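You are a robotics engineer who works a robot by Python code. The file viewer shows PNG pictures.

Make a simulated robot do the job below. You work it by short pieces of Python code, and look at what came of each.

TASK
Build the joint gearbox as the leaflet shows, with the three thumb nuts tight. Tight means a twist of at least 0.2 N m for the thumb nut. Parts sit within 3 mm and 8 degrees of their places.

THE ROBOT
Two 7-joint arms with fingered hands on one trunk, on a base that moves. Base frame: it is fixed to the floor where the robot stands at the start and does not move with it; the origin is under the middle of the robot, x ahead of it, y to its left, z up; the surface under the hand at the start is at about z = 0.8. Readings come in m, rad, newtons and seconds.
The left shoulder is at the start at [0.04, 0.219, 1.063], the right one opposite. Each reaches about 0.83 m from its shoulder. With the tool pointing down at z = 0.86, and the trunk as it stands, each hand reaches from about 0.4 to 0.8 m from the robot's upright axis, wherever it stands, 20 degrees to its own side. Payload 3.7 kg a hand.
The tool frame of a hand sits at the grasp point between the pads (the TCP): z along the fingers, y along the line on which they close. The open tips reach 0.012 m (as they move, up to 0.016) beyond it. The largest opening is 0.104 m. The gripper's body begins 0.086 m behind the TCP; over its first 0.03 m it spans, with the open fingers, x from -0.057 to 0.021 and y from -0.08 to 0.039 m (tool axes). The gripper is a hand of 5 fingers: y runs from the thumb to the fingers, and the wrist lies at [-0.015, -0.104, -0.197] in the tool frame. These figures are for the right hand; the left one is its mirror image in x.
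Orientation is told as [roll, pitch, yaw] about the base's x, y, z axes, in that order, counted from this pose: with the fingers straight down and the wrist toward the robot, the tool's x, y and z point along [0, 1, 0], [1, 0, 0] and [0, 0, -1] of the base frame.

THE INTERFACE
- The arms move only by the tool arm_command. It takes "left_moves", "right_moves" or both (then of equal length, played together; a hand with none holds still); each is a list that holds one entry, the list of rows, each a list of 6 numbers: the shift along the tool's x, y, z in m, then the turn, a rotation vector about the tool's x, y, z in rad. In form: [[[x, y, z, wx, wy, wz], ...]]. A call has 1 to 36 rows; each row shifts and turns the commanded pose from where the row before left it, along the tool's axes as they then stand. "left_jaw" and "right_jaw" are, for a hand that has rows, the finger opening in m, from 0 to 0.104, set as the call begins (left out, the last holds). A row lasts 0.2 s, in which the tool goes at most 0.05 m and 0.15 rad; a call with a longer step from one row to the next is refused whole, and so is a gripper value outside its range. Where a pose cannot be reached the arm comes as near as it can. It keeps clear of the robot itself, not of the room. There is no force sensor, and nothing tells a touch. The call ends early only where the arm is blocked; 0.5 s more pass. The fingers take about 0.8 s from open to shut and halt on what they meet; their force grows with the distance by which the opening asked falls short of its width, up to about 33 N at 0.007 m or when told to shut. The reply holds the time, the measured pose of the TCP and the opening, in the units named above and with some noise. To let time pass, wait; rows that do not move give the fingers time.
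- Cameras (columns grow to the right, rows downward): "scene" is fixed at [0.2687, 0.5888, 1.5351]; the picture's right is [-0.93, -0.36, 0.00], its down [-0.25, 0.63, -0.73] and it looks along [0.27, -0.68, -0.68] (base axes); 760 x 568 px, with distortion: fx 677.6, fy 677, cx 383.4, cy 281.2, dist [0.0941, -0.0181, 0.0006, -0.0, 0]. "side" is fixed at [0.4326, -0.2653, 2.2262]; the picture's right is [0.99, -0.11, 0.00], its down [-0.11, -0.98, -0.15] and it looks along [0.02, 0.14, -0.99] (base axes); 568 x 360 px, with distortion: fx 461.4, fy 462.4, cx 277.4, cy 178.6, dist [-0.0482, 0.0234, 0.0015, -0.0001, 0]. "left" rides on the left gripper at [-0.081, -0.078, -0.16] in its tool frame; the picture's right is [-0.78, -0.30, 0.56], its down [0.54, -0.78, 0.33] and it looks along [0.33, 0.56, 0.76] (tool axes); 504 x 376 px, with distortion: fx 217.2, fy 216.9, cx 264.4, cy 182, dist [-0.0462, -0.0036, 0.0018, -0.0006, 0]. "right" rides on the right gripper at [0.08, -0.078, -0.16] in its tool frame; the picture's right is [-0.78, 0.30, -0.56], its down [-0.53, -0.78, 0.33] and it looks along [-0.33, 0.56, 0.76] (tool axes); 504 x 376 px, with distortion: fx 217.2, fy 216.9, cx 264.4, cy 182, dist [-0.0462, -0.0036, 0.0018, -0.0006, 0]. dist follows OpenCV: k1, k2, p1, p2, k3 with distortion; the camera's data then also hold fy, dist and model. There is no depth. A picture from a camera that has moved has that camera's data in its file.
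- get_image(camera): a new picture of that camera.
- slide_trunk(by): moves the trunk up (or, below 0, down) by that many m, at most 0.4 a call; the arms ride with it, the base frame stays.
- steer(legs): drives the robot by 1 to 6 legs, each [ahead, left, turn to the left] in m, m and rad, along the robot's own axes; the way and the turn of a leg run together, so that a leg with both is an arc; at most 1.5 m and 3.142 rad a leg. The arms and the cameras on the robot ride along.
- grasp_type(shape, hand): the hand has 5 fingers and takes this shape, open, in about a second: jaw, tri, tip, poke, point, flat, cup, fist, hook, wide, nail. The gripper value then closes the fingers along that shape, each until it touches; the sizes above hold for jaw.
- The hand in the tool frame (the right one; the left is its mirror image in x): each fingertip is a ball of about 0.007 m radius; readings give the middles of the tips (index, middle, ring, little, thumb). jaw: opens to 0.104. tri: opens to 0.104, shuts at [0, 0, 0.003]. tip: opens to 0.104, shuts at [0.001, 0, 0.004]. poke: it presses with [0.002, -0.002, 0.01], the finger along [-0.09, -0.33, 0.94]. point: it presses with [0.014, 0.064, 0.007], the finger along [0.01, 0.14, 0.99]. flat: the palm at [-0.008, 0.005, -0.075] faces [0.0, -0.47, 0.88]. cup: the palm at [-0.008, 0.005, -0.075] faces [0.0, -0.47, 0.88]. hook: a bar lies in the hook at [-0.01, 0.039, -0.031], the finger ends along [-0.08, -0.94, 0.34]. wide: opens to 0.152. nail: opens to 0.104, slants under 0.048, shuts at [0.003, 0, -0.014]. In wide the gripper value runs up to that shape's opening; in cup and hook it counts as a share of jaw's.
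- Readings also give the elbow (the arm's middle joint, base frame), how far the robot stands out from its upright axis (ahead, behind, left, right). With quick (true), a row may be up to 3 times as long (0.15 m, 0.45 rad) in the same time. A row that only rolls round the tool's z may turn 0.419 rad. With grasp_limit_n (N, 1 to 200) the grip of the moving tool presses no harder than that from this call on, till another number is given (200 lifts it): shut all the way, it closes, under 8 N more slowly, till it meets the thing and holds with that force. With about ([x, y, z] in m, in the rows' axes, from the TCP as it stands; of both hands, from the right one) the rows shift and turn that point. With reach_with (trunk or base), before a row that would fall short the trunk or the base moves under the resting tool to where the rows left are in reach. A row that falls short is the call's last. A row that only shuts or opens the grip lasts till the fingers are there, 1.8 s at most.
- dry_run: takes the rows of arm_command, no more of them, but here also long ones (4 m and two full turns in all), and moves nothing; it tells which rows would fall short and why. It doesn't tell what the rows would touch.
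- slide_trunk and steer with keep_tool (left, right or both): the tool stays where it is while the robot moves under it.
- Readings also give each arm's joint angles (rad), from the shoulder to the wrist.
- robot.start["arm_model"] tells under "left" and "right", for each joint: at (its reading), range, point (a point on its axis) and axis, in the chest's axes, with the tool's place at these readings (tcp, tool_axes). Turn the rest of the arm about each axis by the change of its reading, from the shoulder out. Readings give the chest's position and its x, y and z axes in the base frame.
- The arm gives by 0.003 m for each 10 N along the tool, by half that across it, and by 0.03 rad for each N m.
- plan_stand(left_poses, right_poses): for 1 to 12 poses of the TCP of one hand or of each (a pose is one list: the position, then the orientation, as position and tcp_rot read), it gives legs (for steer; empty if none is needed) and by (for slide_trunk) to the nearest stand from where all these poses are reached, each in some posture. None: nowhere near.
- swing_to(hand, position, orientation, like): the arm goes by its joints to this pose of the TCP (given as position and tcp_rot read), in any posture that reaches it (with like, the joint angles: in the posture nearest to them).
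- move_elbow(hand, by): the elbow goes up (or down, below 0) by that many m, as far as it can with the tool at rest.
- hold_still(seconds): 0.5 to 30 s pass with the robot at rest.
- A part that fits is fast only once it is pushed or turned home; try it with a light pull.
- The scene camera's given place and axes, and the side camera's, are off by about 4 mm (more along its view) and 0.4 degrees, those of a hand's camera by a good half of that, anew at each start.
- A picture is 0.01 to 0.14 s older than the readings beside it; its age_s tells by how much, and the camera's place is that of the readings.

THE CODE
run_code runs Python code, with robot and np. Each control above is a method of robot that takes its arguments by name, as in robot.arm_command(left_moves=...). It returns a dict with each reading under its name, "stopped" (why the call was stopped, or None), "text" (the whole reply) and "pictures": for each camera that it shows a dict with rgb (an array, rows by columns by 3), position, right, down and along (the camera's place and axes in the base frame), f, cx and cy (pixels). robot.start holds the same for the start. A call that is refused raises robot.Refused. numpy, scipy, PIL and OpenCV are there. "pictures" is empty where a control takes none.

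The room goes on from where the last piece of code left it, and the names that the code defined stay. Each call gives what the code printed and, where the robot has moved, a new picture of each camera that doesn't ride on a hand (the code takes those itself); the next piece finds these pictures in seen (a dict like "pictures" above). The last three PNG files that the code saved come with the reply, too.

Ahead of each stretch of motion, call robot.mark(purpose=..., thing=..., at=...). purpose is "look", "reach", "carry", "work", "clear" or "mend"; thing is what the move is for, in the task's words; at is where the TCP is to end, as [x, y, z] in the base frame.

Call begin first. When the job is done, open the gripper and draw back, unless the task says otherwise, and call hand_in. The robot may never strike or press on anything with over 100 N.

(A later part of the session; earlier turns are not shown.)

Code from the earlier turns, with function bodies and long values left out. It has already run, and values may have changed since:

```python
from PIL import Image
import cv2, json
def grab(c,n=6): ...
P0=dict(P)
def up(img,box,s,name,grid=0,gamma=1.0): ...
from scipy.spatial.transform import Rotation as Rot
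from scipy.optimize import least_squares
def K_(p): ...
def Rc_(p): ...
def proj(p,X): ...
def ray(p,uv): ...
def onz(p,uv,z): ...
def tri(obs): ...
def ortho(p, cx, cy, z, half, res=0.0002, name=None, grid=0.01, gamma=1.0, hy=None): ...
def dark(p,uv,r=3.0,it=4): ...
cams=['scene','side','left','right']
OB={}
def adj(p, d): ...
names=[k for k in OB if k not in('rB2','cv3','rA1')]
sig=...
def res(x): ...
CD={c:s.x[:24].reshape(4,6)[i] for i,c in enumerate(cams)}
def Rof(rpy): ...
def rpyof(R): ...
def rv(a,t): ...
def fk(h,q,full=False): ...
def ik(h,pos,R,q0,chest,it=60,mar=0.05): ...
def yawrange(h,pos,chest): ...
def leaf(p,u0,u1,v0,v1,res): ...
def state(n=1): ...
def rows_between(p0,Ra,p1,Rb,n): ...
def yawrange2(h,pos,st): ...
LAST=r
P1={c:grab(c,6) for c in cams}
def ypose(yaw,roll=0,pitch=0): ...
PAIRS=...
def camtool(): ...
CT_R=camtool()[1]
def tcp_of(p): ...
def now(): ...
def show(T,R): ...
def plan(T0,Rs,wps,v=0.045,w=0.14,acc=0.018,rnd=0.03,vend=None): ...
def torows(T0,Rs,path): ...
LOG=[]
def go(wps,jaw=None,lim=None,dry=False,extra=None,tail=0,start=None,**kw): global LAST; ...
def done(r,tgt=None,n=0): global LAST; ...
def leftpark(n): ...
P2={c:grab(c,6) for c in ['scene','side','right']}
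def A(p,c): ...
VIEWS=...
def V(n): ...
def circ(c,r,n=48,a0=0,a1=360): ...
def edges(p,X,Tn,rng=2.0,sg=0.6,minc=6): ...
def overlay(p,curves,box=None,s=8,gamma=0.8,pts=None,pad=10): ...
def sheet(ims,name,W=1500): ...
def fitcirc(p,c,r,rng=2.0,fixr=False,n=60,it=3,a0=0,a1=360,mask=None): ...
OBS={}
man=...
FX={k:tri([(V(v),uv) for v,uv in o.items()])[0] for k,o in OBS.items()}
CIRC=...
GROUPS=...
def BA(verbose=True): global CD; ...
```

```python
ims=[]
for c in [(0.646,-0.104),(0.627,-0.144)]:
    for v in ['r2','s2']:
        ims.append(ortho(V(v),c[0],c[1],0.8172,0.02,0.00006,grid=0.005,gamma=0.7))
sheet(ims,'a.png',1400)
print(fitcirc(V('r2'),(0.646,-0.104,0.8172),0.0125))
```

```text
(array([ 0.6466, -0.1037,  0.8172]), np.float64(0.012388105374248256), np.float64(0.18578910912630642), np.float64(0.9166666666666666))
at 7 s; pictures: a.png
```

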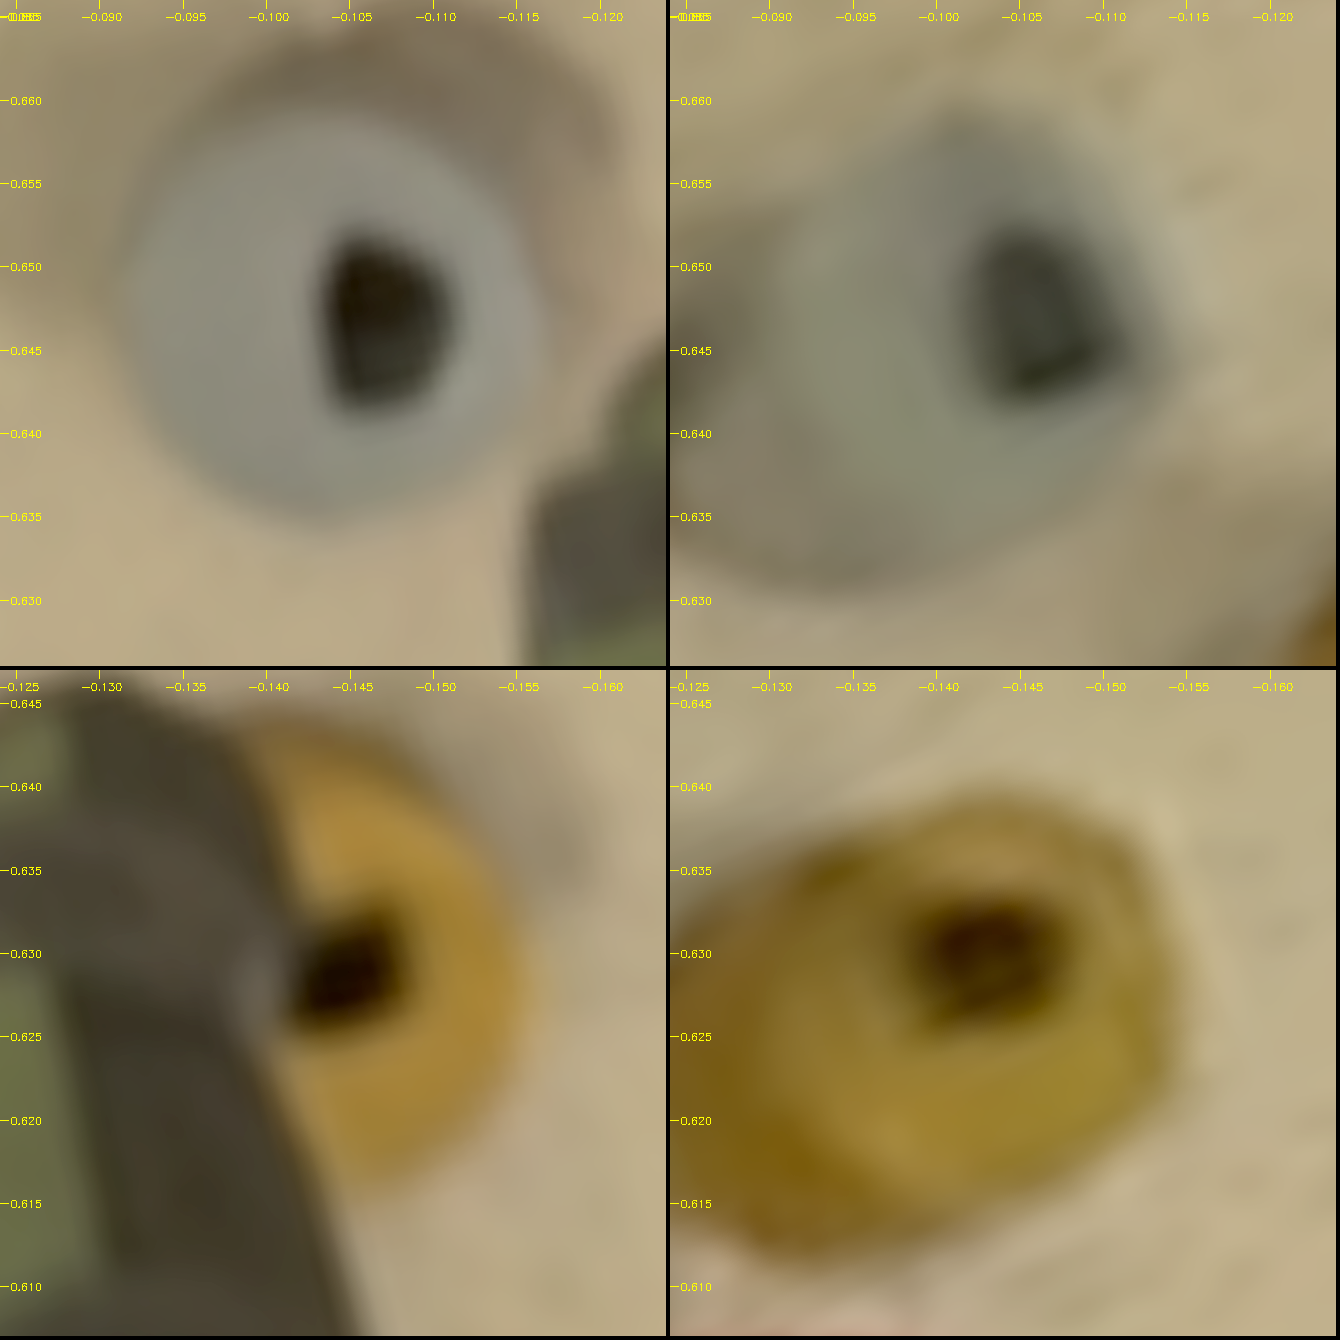

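```python
def shot(name,c='right',n=5,reg=False):
    p=grab(c,n); p['_c']={}; VIEWS[name]=(p,c); return V(name)
robot.mark(purpose='reach',thing='brass eccentric',at=[0.6265,-0.143,0.821])
go([((0.6265,-0.1425,0.848),-95),((0.6265,-0.1425,0.8215),-95)],jaw=0.036,v=0.02,acc=0.008,rnd=0.012)
print(LAST['right_fingertips'])
p=shot('r3');q=shot('s3','scene')
sheet([overlay(p,[],(200,160,340,300),6,0.7),overlay(q,[],(280,190,400,310),7,0.7)],'a.png',1800)
```

```text
t 8.4 5 rows [ 0.6237 -0.1412  0.8222] rpy [ -0.4   -0.13 -94.83] err mm [-2.8  1.3  0.7] w 0.0354 stopped None j [1.738, 0.492, -2.039, 1.208, -1.676, 1.787, -0.661]
[[0.0097, 0.025, 0.0046], [-0.0087, 0.0249, 0.0039], [-0.0245, -0.007, -0.055], [-0.0366, -0.0084, -0.0622], [-0.0006, -0.0258, 0.0038]]
at 8 s; pictures: scene, side, a.png
```

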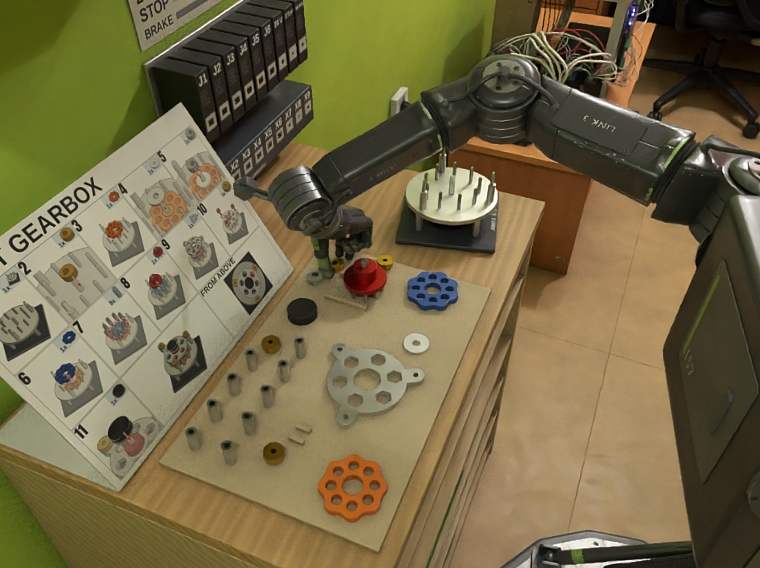

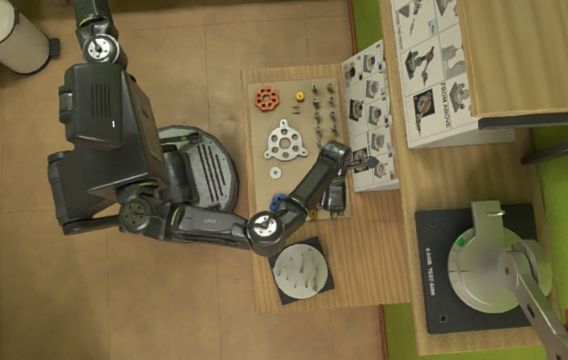

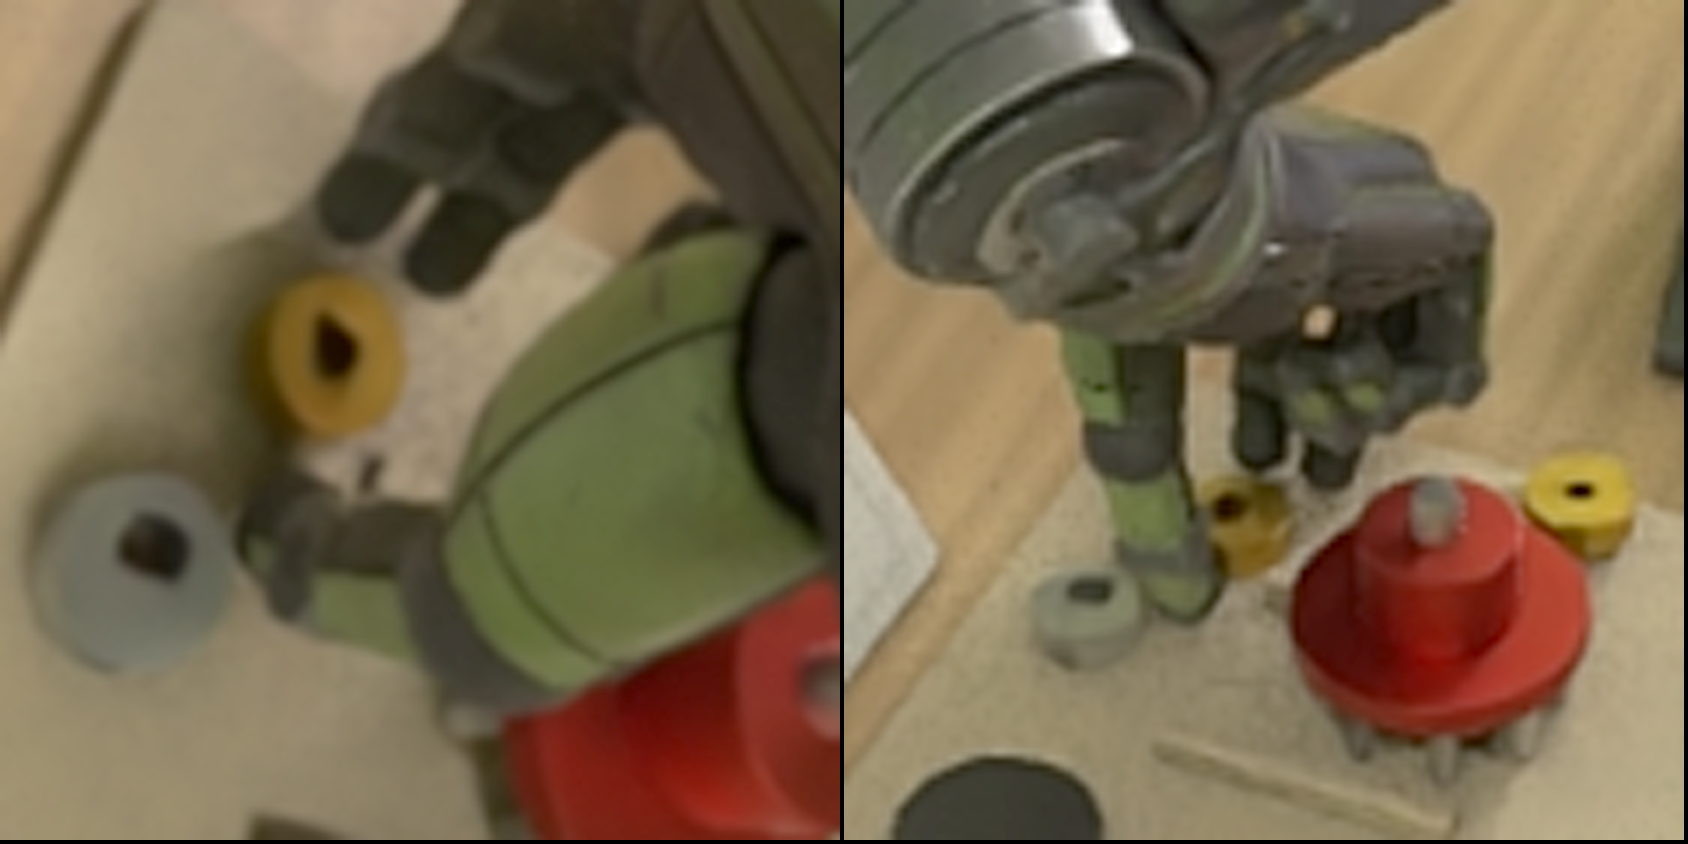

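```python
def dshape(c,th,rh,fd,n=40):
    a0=np.degrees(np.arccos(fd/rh))
    X,Tn=circ(c,rh,n,th+a0+12,th+360-a0-8)
    u=np.array([np.cos(np.radians(th)),np.sin(np.radians(th)),0]);w=np.array([-u[1],u[0],0]);hl=np.sqrt(rh*rh-fd*fd)*0.7
    F_=np.array(c)+fd*u+np.linspace(-hl,hl,n//2)[:,None]*w
    return np.vstack([X,F_]),np.vstack([Tn,np.tile(w,(n//2,1))])
def eccmodel(x,sgn):
    # x: hole x,y,z, flat direction, rh, fd, e, R ; sgn +1 grey (throw along flat normal), -1 brass
    u=np.array([np.cos(np.radians(x[3])),np.sin(np.radians(x[3])),0])
    X1,T1=dshape(x[:3],x[3],x[4],x[5]);X2,T2=circ(x[:3]+sgn*x[6]*u,x[7],70)
    return np.vstack([X1,X2]),np.vstack([T1,T2])
def fitmodel(ps,model,x0,free,rngs=(2.5,1.5,1.0,1.0),prior=None,mask=None,scale=None,minc=6):
    x=np.array(x0,float);free=list(free)
    sc=np.array(scale if scale is not None else [1e-3 if abs(v)<1 else 1. for v in x])
    for rng in rngs:
        X,Tn=model(x);E=[]
        for p in ps:
            e,nr,ok,pk=edges(p,X,Tn,rng,minc=minc)
            if mask is not None: ok=ok&mask(p,X)
            E.append((e,nr,ok))
        def f(y):
            xx=x.copy();xx[free]=y;Y,_=model(xx)
            r=[((proj(p,Y)-e)*nr).sum(1)[ok] for p,(e,nr,ok) in zip(ps,E)]
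            if prior: r.append(np.array([(xx[i]-m)/s_*0.25 for i,(m,s_) in prior.items()]))
            return np.concatenate(r)
        s=least_squares(f,x[free],loss='cauchy',f_scale=0.25,x_scale=sc[free]);x[free]=s.x
    return x,np.median(np.abs(s.fun)),[e[ok] for e,nr,ok in E]
sc8=[1e-3]*3+[3]+[1e-3]*4
ims=[]
for v in ['r2','r3']:
    x,m,E=fitmodel([V(v)],lambda x:eccmodel(x,1),[0.6467,-0.1062,0.8172,85,0.0053,0.0027,0.0025,0.0125],[0,1,3,4,5,6,7],scale=sc8);print(v,x*[1e3,1e3,1e3,1,1e3,1e3,1e3,1e3],m)
    ims.append(overlay(V(v),[eccmodel(x,1)[0]],s=12,pts=E[0],pad=6))
x,m,E=fitmodel([V('r3')],lambda x:eccmodel(x,-1),[0.628,-0.143,0.8172,15,0.0053,0.0027,0.0025,0.0125],[0,1,3,4,5,6,7],scale=sc8);print(x*[1e3,1e3,1e3,1,1e3,1e3,1e3,1e3],m)
ims.append(overlay(V('r3'),[eccmodel(x,-1)[0]],s=12,pts=E[0],pad=6))
ims+=[ortho(V('r3'),0.627,-0.143,0.8172,0.02,0.00006,grid=0.005,gamma=0.7),ortho(V('r3'),0.646,-0.104,0.8172,0.02,0.00006,grid=0.005,gamma=0.7)]
sheet(ims,'a.png',1600)
```

```text
r2 [ 646.4818 -106.1445  817.2      90.199     5.1101    2.7795    2.3789   12.356 ] 0.1068237436665186
code23:3: RuntimeWarning: invalid value encountered in arccos
  a0=np.degrees(np.arccos(fd/rh))
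code23:5: RuntimeWarning: invalid value encountered in sqrt
  u=np.array([np.cos(np.radians(th)),np.sin(np.radians(th)),0]);w=np.array([-u[1],u[0],0]);hl=np.sqrt(rh*rh-fd*fd)*0.7
r3 [ 644.5049 -105.6829  817.2      88.8854    5.0884    2.9143    3.0265   13.3142] 0.199007806706459
[ 626.7652 -143.1874  817.2      10.156     4.5577    3.3588    1.5648   12.2555] 0.12592762653961675
at 8 s; pictures: a.png
```

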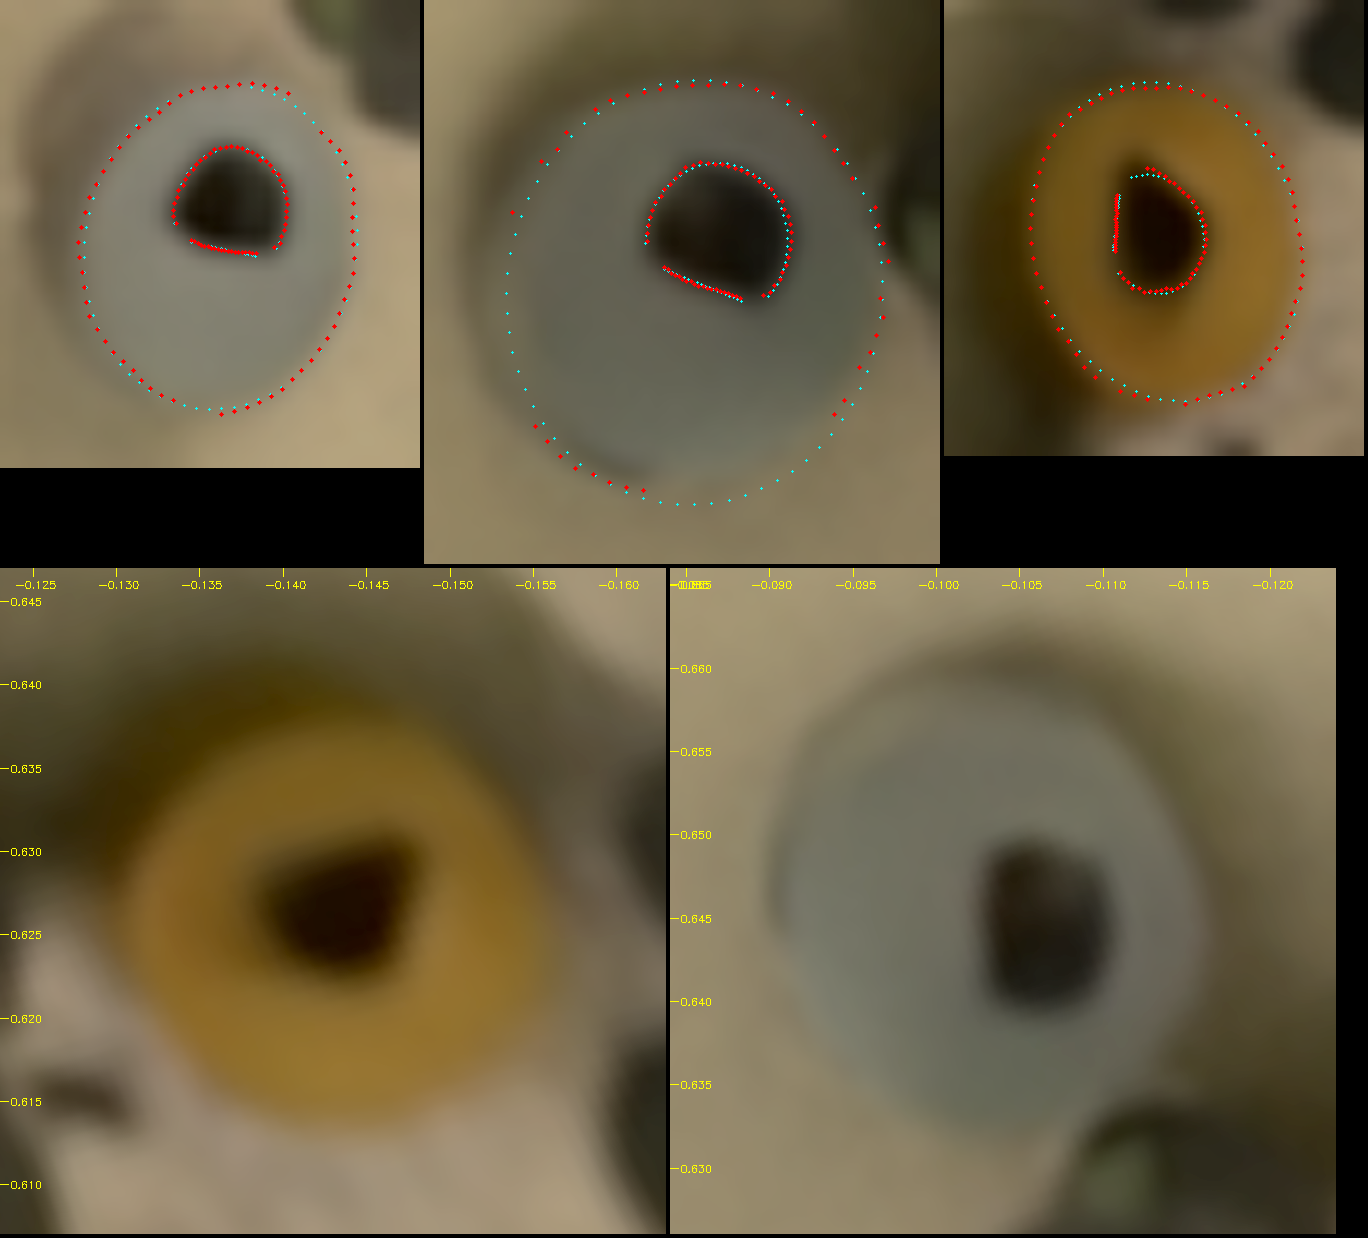

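```python
ims=[ortho(V(v),0.66,-0.12,0.808,0.07,0.0002,hy=0.085) for v in ['r2','r3']]
ims2=[ortho(V(v),0.646,-0.104,0.8172,0.02,0.0001,grid=0.005,gamma=0.7) for v in ['s0','s2','s3']]
sheet(ims+ims2,'a.png',1750)
for v in ['s0','s2','s3']: print(dark(V(v),(314.5,273.7),4))
for T,R,p in PAIRS: print(R.T@(p['position']-T), np.degrees(Rot.from_matrix(R.T@Rc_(p).T@CT_R.T).as_rotvec()))
for r,(T,R,p) in zip(LOG,PAIRS[2:]):
    Tm,Rm=fk('right',r['right_joint angles']);C=np.array(r['chest axes']).T
    print('fk',show(np.array(r['chest position'])+C@Tm,C@Rm),'| cam',show(*tcp_of(p)),'| read',show(T,R))
```

```text
[314.7936 274.0584]
[314.987  273.9908]
[314.8633 273.9427]
[ 0.0812 -0.0779 -0.1606] [0.0366 0.0128 0.0239]
[ 0.0815 -0.0788 -0.1608] [-0.0366 -0.0128 -0.0239]
[ 0.0806 -0.0775 -0.16  ] [0.0314 0.047  0.0489]
[ 0.08   -0.0772 -0.1605] [0.0973 0.0566 0.0634]
fk [ 0.6533 -0.1519  0.8691] rpy [   0.32   -0.16 -100.  ] | cam [ 0.6552 -0.1519  0.867 ] rpy [   0.28   -0.03 -100.03] | read [ 0.656  -0.1513  0.8679] rpy [  0.23  -0.06 -99.98]
fk [ 0.6232 -0.1418  0.8222] rpy [ -0.33  -0.2  -94.79] | cam [ 0.6237 -0.1412  0.8222] rpy [ -0.4   -0.13 -94.83] | read [ 0.625  -0.1405  0.8227] rpy [ -0.46  -0.23 -94.77]
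at 8 s; pictures: a.png
```

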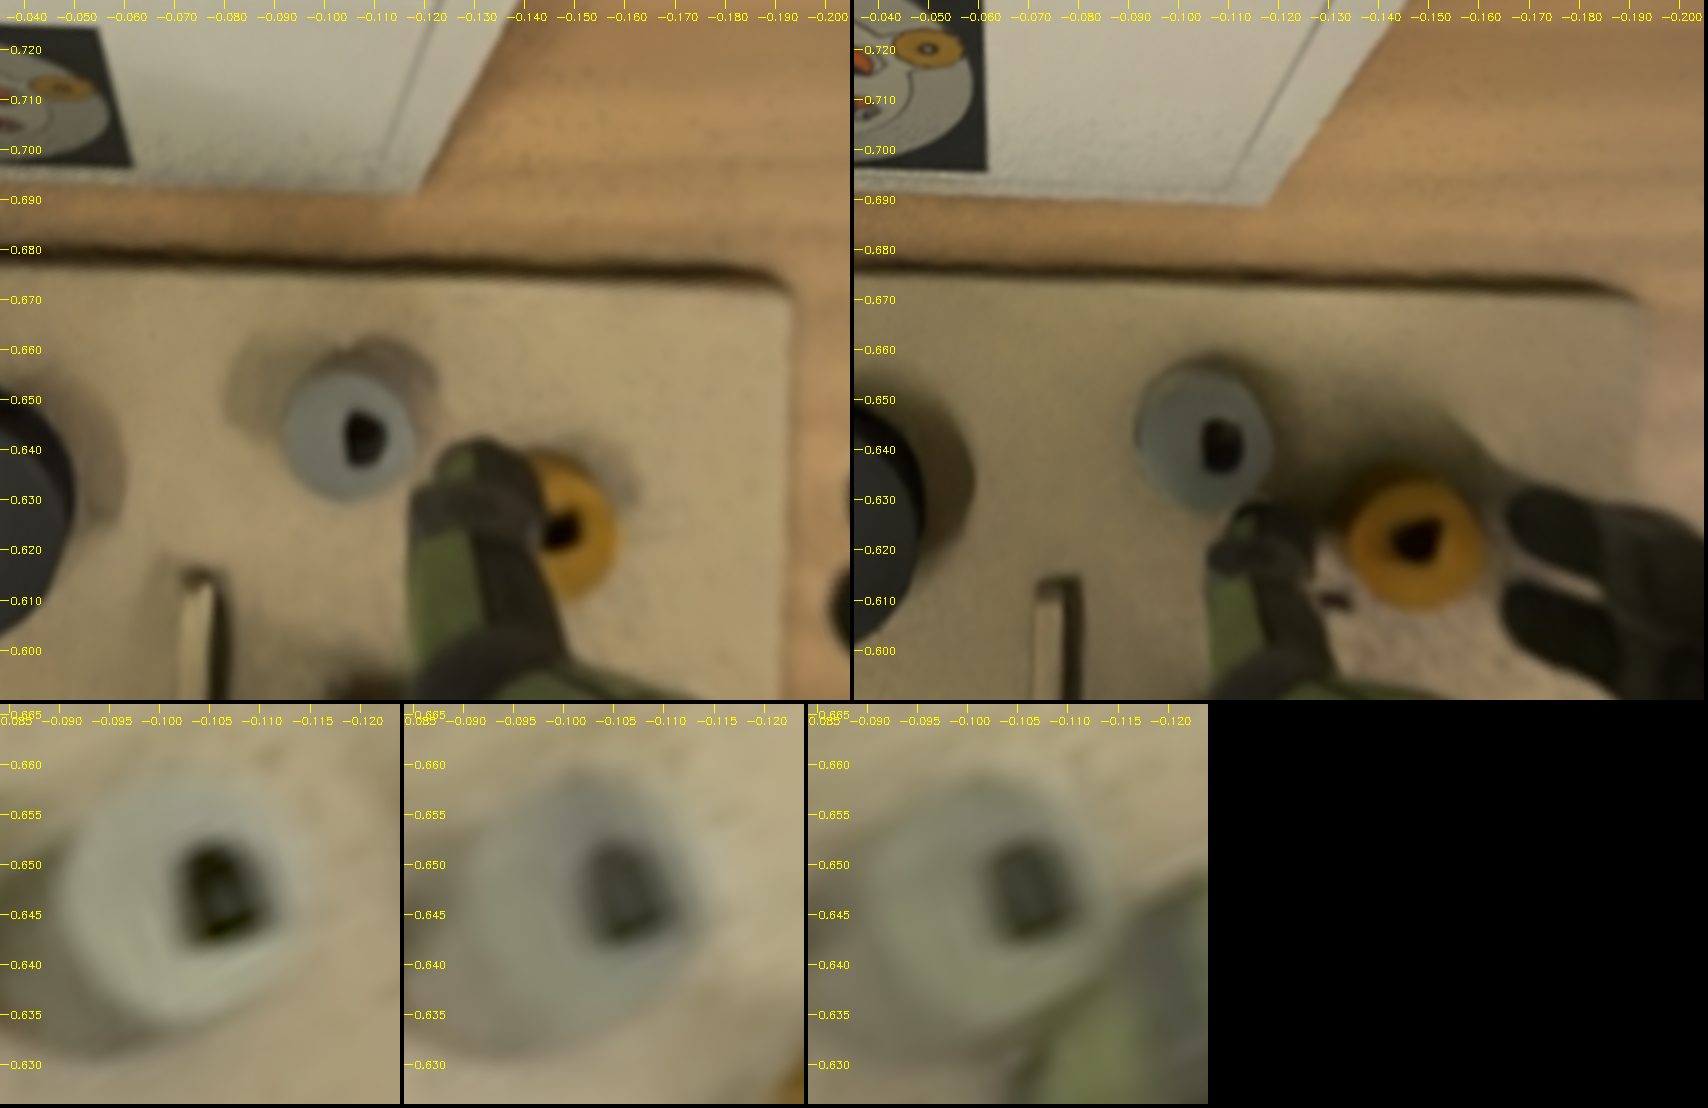

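```python
print(show(*now()), '| r3', show(*tcp_of(VIEWS['r3'][0])), '| r2', show(*tcp_of(VIEWS['r2'][0])))
p=shot('r3b')
for v in ['r3','r3b']: print(dark(V(v),(225.5,251),7))
print(LAST['text'])
```

```text
[ 0.6237 -0.1412  0.8222] rpy [ -0.4   -0.13 -94.83] | r3 [ 0.6237 -0.1412  0.8222] rpy [ -0.4   -0.13 -94.83] | r2 [ 0.6552 -0.1519  0.867 ] rpy [   0.28   -0.03 -100.03]
[225.6897 251.2546]
[225.6947 251.2155]
t: 8.4
left_position: [0.3299, 0.5592, 0.9698]
left_tcp_rot: [-0.003, 0.003, 0.608]
left_gripper_width: 0.1036
left_shape: jaw
left_fingertips: [[-0.0056, 0.0573, 0.0026], [0.0112, 0.0594, 0.0037], [0.0286, 0.0595, 0.0001], [0.0427, 0.0575, -0.0185], [0.0006, -0.0593, 0.0024]]
left_joint angles: [1.548, 1.644, -1.145, 2.171, 1.279, -1.52, 0.927]
left_elbow: [-0.0299, 0.5996, 1.0695]
right_position: [0.625, -0.1405, 0.8227]
right_tcp_rot: [-0.008, -0.004, -1.654]
right_gripper_width: 0.0354
right_shape: tri
right_fingertips: [[0.0097, 0.025, 0.0046], [-0.0087, 0.0249, 0.0039], [-0.0245, -0.007, -0.055], [-0.0366, -0.0084, -0.0622], [-0.0006, -0.0258, 0.0038]]
right_joint angles: [1.738, 0.492, -2.039, 1.208, -1.676, 1.787, -0.661]
right_elbow: [0.4134, -0.2277, 1.1036]
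right joints allow a turn about the tool's z of: [0.873, -2.269]
trunk travel left (down, up): [-0.3, 0.171]
robot x, y, heading: [0.0283, 0.063, 0.176]
stands out: [0.621, 0.399, 0.604, 0.43]
chest position: [0.0312, 0.0652, 1.0608]
chest axes: [[0.985, 0.1727, -0.0013], [-0.1727, 0.985, -0.0011], [0.001, 0.0013, 1.0]]
at 8 s; pictures: none, as the robot has not moved
```

```python
def grip(w,lim=None,n=1):
    a=dict(right_moves=[[[0.]*6]*n],right_jaw=float(w))
    if lim is not None: a['grasp_limit_n']=lim
    return done(robot.arm_command(**a))
def rel(d,dyaw=0,**kw):
    T,R=now(); return go([(T+np.array(d),rv([0,0,1],np.radians(dyaw))@R)],**kw)
rel([0.001,-0.001,-0.0017])
grip(0,10)
print(LAST['right_fingertips'])
p=shot('r4');q=shot('s4','scene')
sheet([overlay(p,[],(210,170,310,270),8,0.7),overlay(q,[],(300,220,380,300),10,0.7)],'a.png',1800)
```

```text
t 8.9 1 rows [ 0.6249 -0.1437  0.8197] rpy [ -0.5   -0.24 -94.8 ] err mm [ 0.2 -1.5 -0.8] w 0.0357 stopped None j [1.737, 0.494, -2.04, 1.204, -1.679, 1.784, -0.665]
t 10.6 0 rows [ 0.6252 -0.1437  0.8195] rpy [ -0.5   -0.29 -94.81] err mm None w 0.0186 stopped None j [1.735, 0.492, -2.04, 1.201, -1.679, 1.784, -0.667]
[[0.0092, 0.0167, 0.0032], [-0.0097, 0.0152, 0.0036], [-0.0233, -0.0073, -0.0609], [-0.036, -0.0076, -0.0673], [-0.0004, -0.0163, 0.0026]]
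at 11 s; pictures: scene, side, a.png
```

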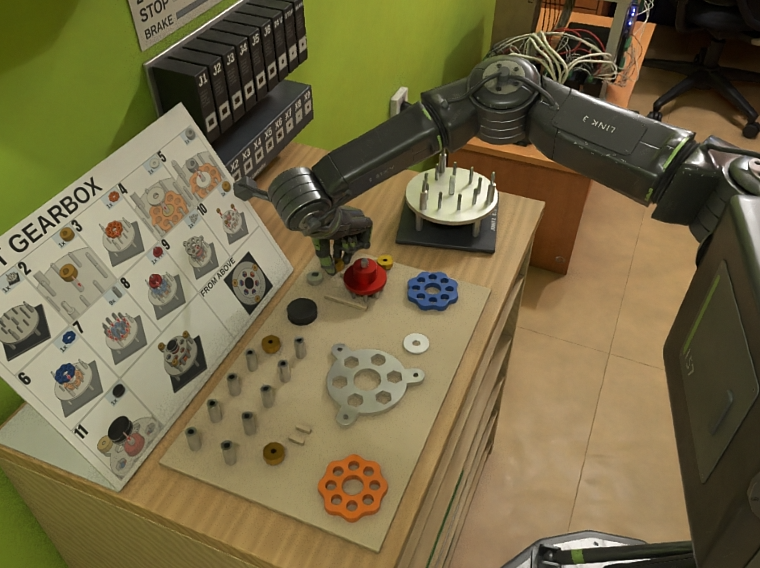

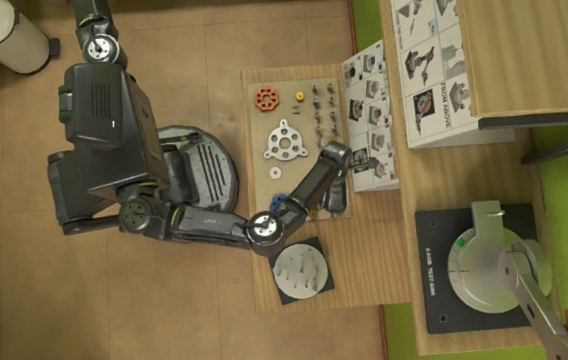

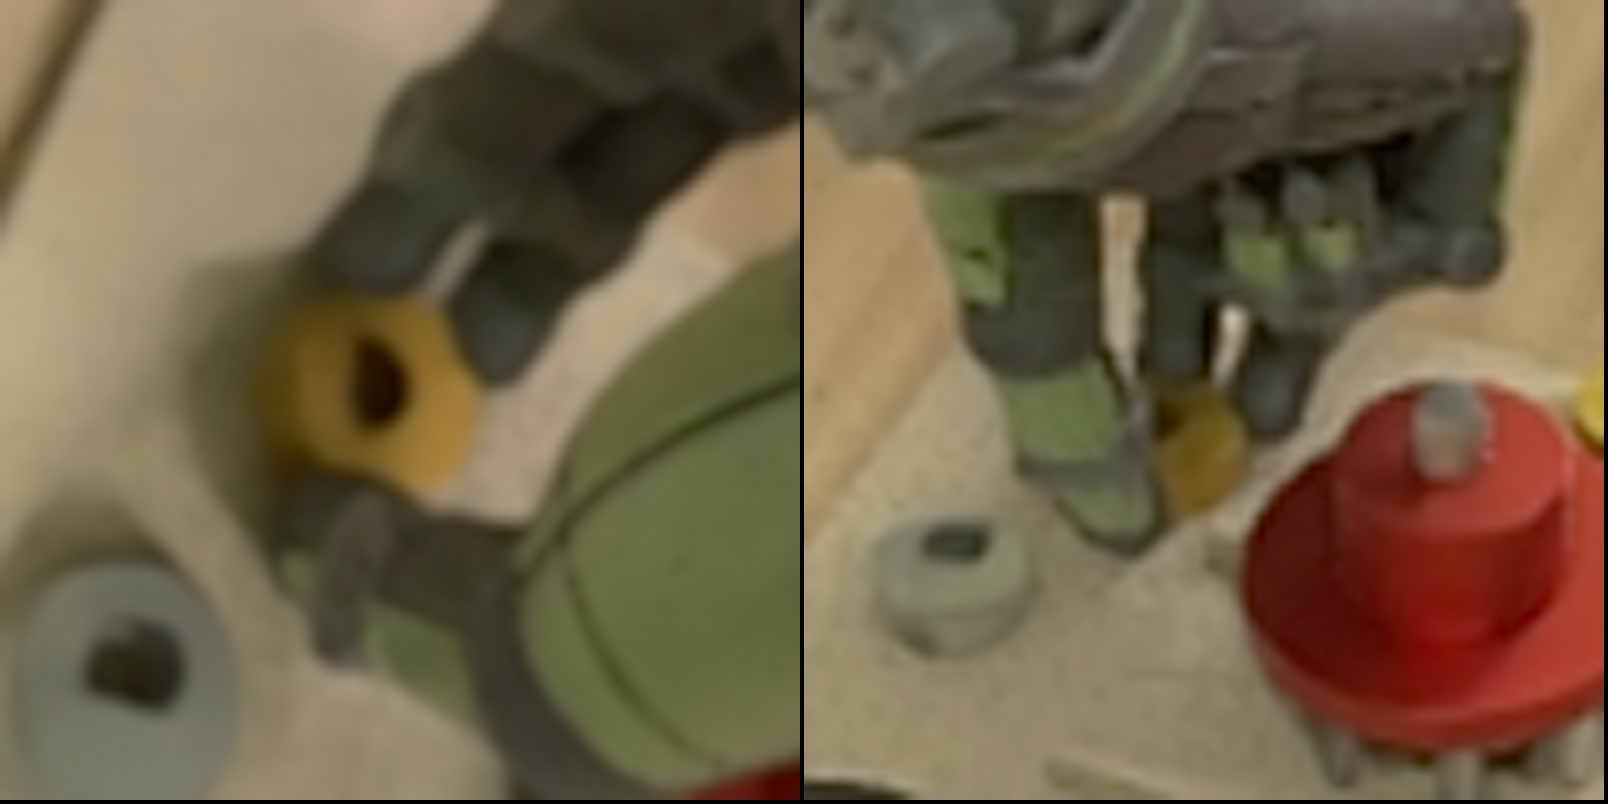

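```python
def thumbmask(p,X):
    return np.ones(len(X),bool)
far=lambda p,X:np.ones(len(X),bool)
x,m,E=fitmodel([V('s2'),V('d2'),V('r0'),V('r1')],lambda x:circ(x[:3],x[3],90),[0.5,-0.338,0.85,0.08],[0,1,2,3],rngs=(3,2,1,1));print(x,m)
PL=x
s2=V('s2')
feet={'p0':(454,176),'p1':(436,179.3),'p8':(469.5,183),'p7':(477.5,193),'p6':(473.5,203.8),'p5':(458.2,208.8),'p4':(439,207.3),'shaft':(451,192.8),'A':(441.5,170.8),'B':(422.5,207.8),'C':(488.5,203)}
tops={'p0':(454.6,162),'p1':(436.7,164),'p8':(471.6,167),'p7':(480,177.8),'p6':(475.5,188.8),'p5':(459.4,194.2),'p4':(440,192.2),'p2':(425.8,173.2),'shaft':(452.2,175.8),'A':(443.4,143.3),'C':(493.2,172)}
for k,uv in feet.items():
    X=onz(s2,uv,PL[2]);d=X[:2]-PL[:2];h=None
    if k in tops: h=least_squares(lambda z:proj(s2,[X[0],X[1],z[0]])[0]-tops[k],[0.88]).x[0]-PL[2]
    print(k,X,'r',round(np.hypot(*d),4),'ang',round(np.degrees(np.arctan2(d[1],d[0])),1),'h',h)
sheet([overlay(V(v),[circ(PL[:3],PL[3],90)[0]],s=5,pad=30) for v in ['s2','r0']]+[overlay(V('r2'),[],(285,80,420,175),8)],'a.png')
```

```text
[ 0.4965 -0.3368  0.8574  0.0782] 0.18584912900196582
p0 [ 0.5061 -0.3856  0.8574] r 0.0497 ang -78.9 h 0.02866693040276902
p1 [ 0.5325 -0.3648  0.8574] r 0.0455 ang -37.8 h 0.031322037046217055
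p8 [ 0.4751 -0.3749  0.8574] r 0.0437 ang -119.5 h 0.032754091710926914
p7 [ 0.4545 -0.3515  0.8574] r 0.0446 ang -160.8 h 0.031067819565039345
p6 [ 0.4526 -0.3196  0.8574] r 0.0472 ang 158.6 h 0.03041397267271806
p5 [ 0.4725 -0.2973  0.8574] r 0.0463 ang 121.3 h 0.02946654734707821
p4 [ 0.5033 -0.2898  0.8574] r 0.0475 ang 81.8 h 0.03052397769477111
shaft [ 0.4966 -0.336   0.8574] r 0.0009 ang 87.5 h 0.034472460921049275
A [ 0.5314 -0.3931  0.8574] r 0.0662 ang -58.2 h 0.055776634498664435
B [ 0.5284 -0.2787  0.8574] r 0.0663 ang 61.2 h None
C [ 0.4299 -0.3306  0.8574] r 0.0669 ang 174.7 h 0.06158245662115969
at 11 s; pictures: a.png
```

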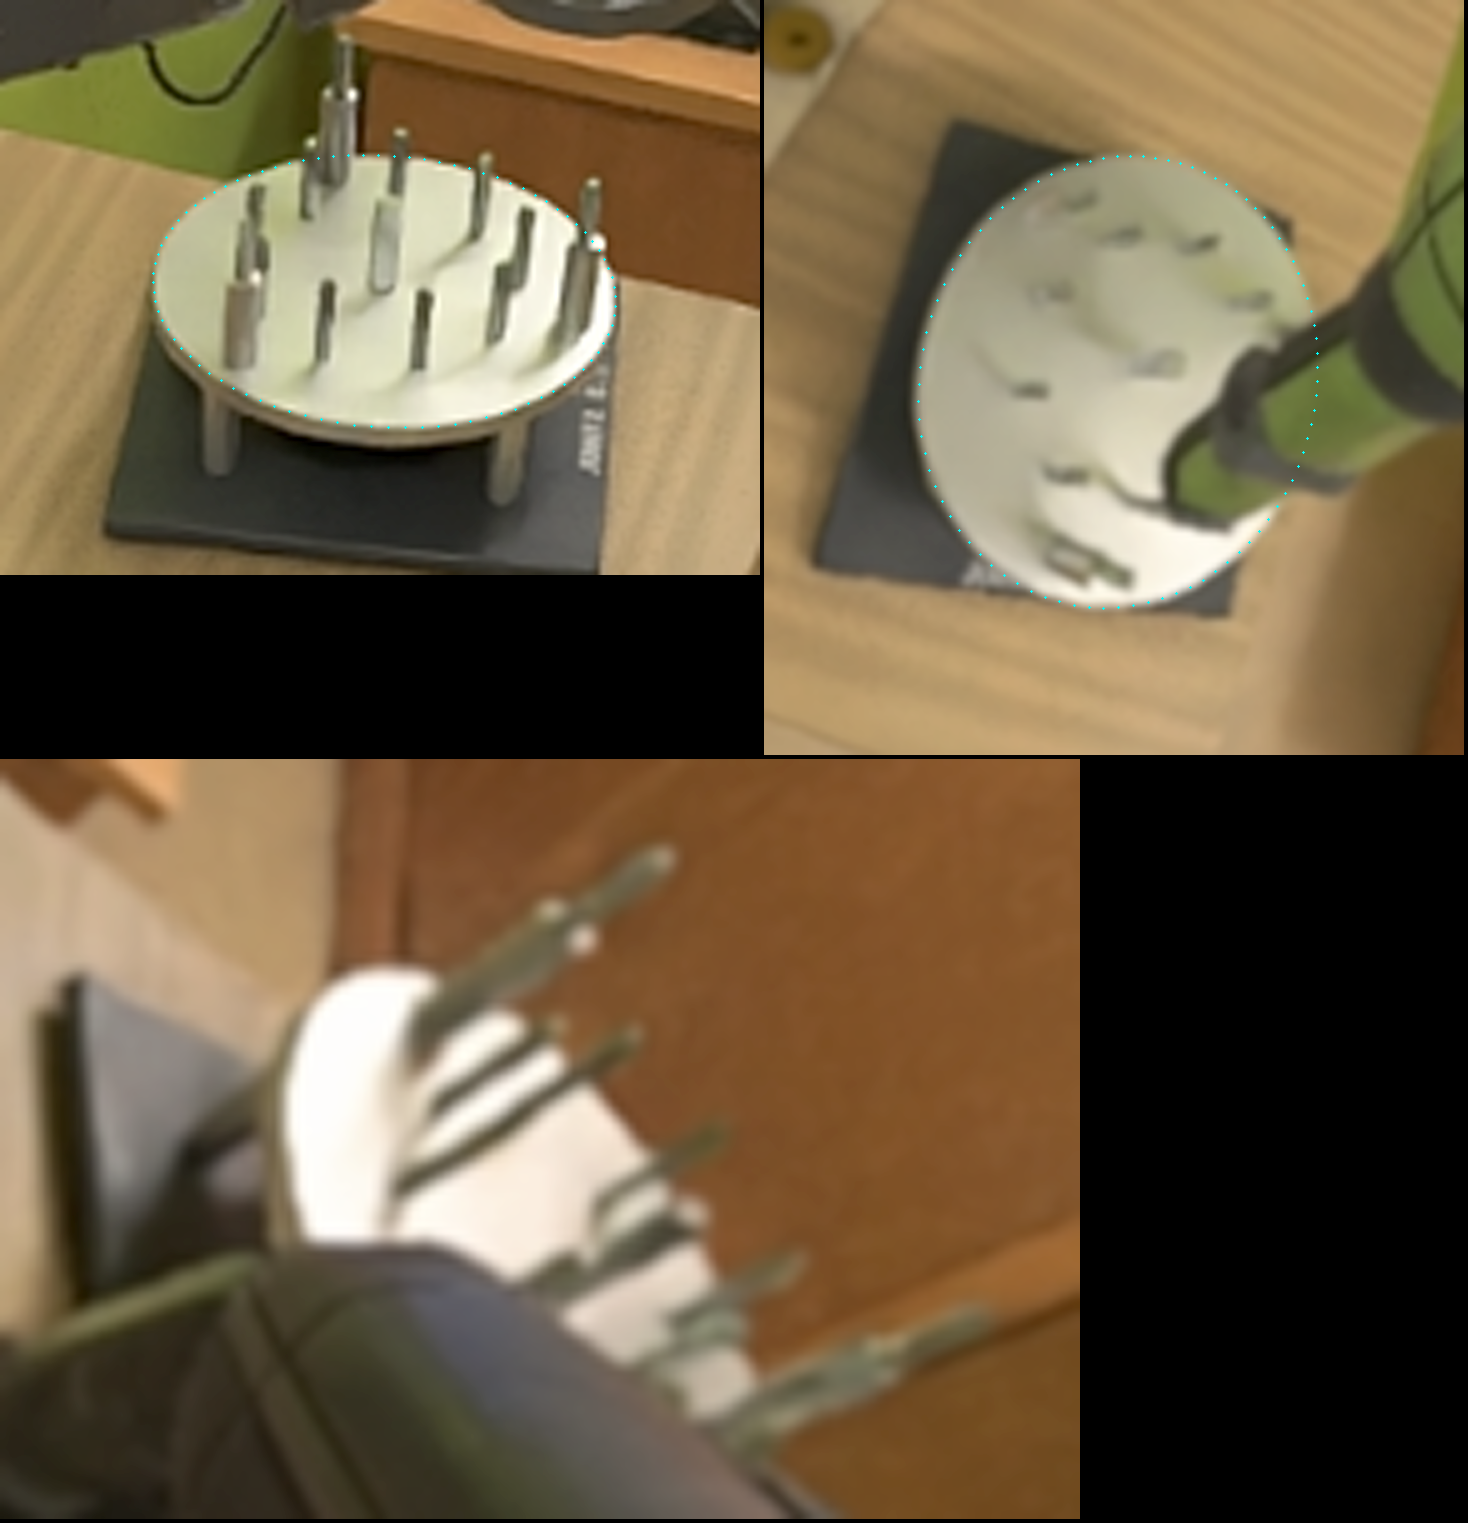

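```python
p=V('r4')
x,m,E=fitmodel([p],lambda x:eccmodel(x,-1),[0.627,-0.144,0.8172,15,0.005,0.0028,0.0025,0.0125],[0,1,3,6],scale=sc8);print(x*[1e3,1e3,1e3,1,1e3,1e3,1e3,1e3],m)
T,R=now()
robot.mark(purpose='carry',thing='brass eccentric',at=[0.4965,-0.337,0.934])
go([(T+[0,0,0.07],-95),((0.56,-0.24,0.955),-50),((0.4945,-0.338,0.955),-8),((0.4945,-0.338,0.934),-8)],v=0.04,w=0.13,acc=0.012)
p=shot('r5',n=8);q=shot('s5','scene',8)
sheet([overlay(p,[],(140,130,340,330),5,0.9),overlay(q,[],(400,110,510,230),7,0.8)],'a.png',1800)
```

```text
[ 628.6525 -145.3882  817.2       8.6197    5.        2.8       2.5026   12.5   ] 0.14608970699249274
t 15.0 16 rows [ 0.4959 -0.3413  0.9327] rpy [ 0.38 -0.29 -8.25] err mm [ 1.4 -3.3 -1.3] w 0.0185 stopped None j [2.339, 1.749, -1.997, 2.058, -1.908, 1.393, -2.513]
at 15 s; pictures: scene, side, a.png
```

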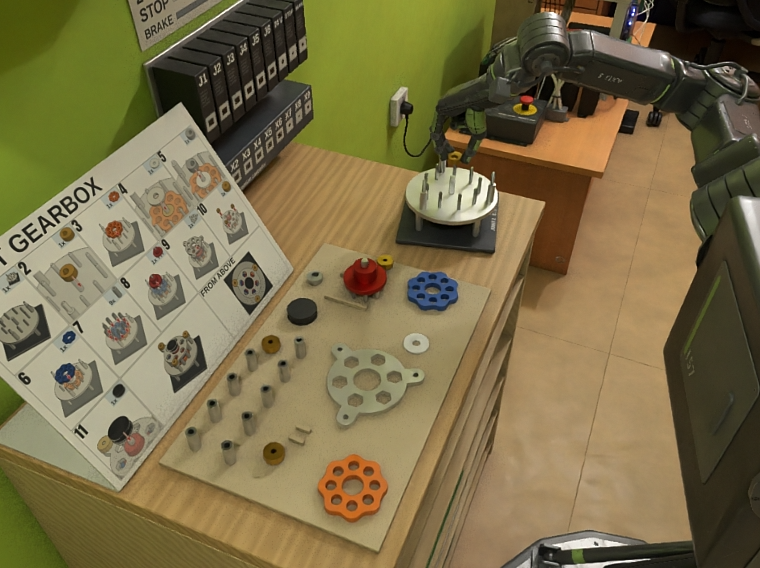

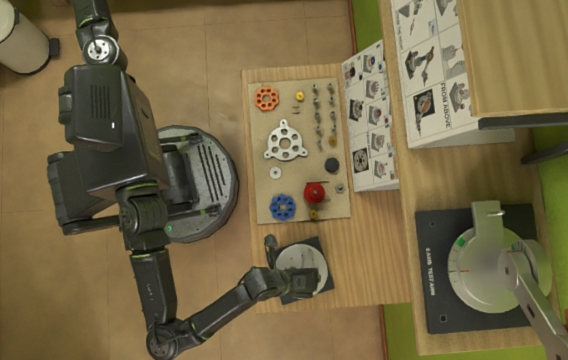

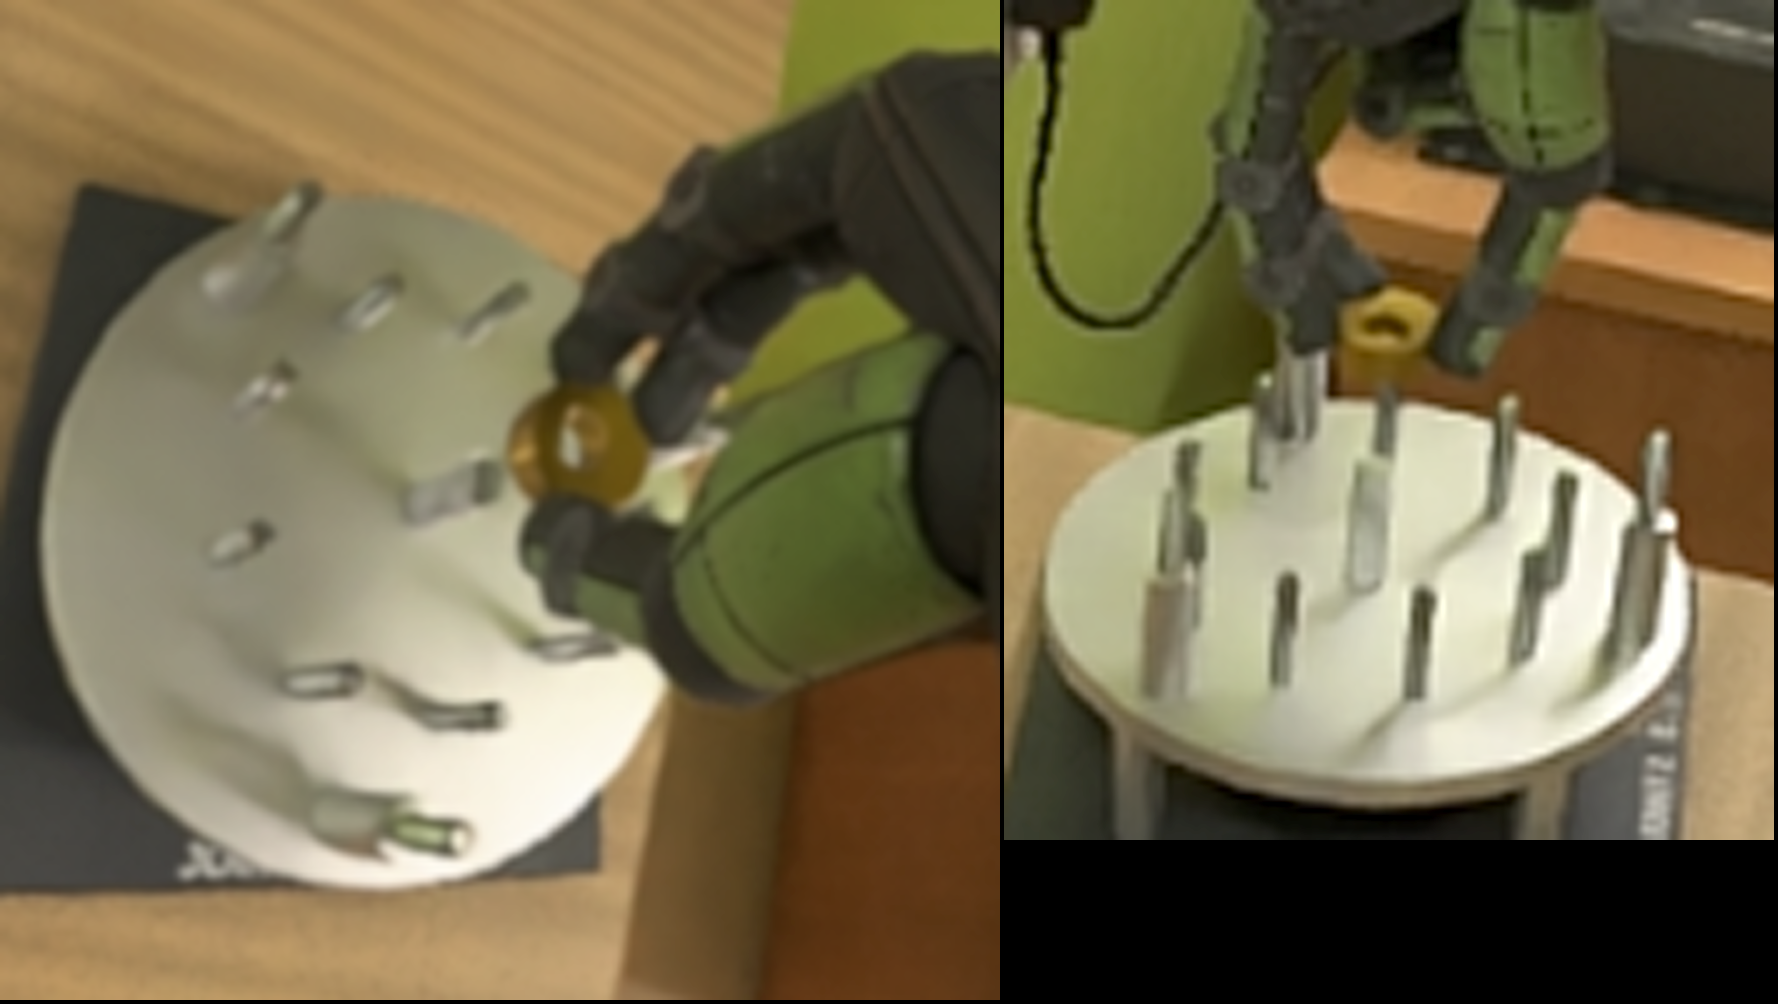

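```python
up(V('r5')['rgb'],(210,195,280,245),18,'a.png',grid=10)
up(V('s5')['rgb'],(435,140,475,200),16,'b.png',grid=10,gamma=0.8)
sheet([ortho(V('r5'),0.4965,-0.337,z,0.018,0.00006,grid=0.005) for z in (0.8574,0.892)],'c.png')
```

```text
at 15 s; pictures: a.png, b.png, c.png
```

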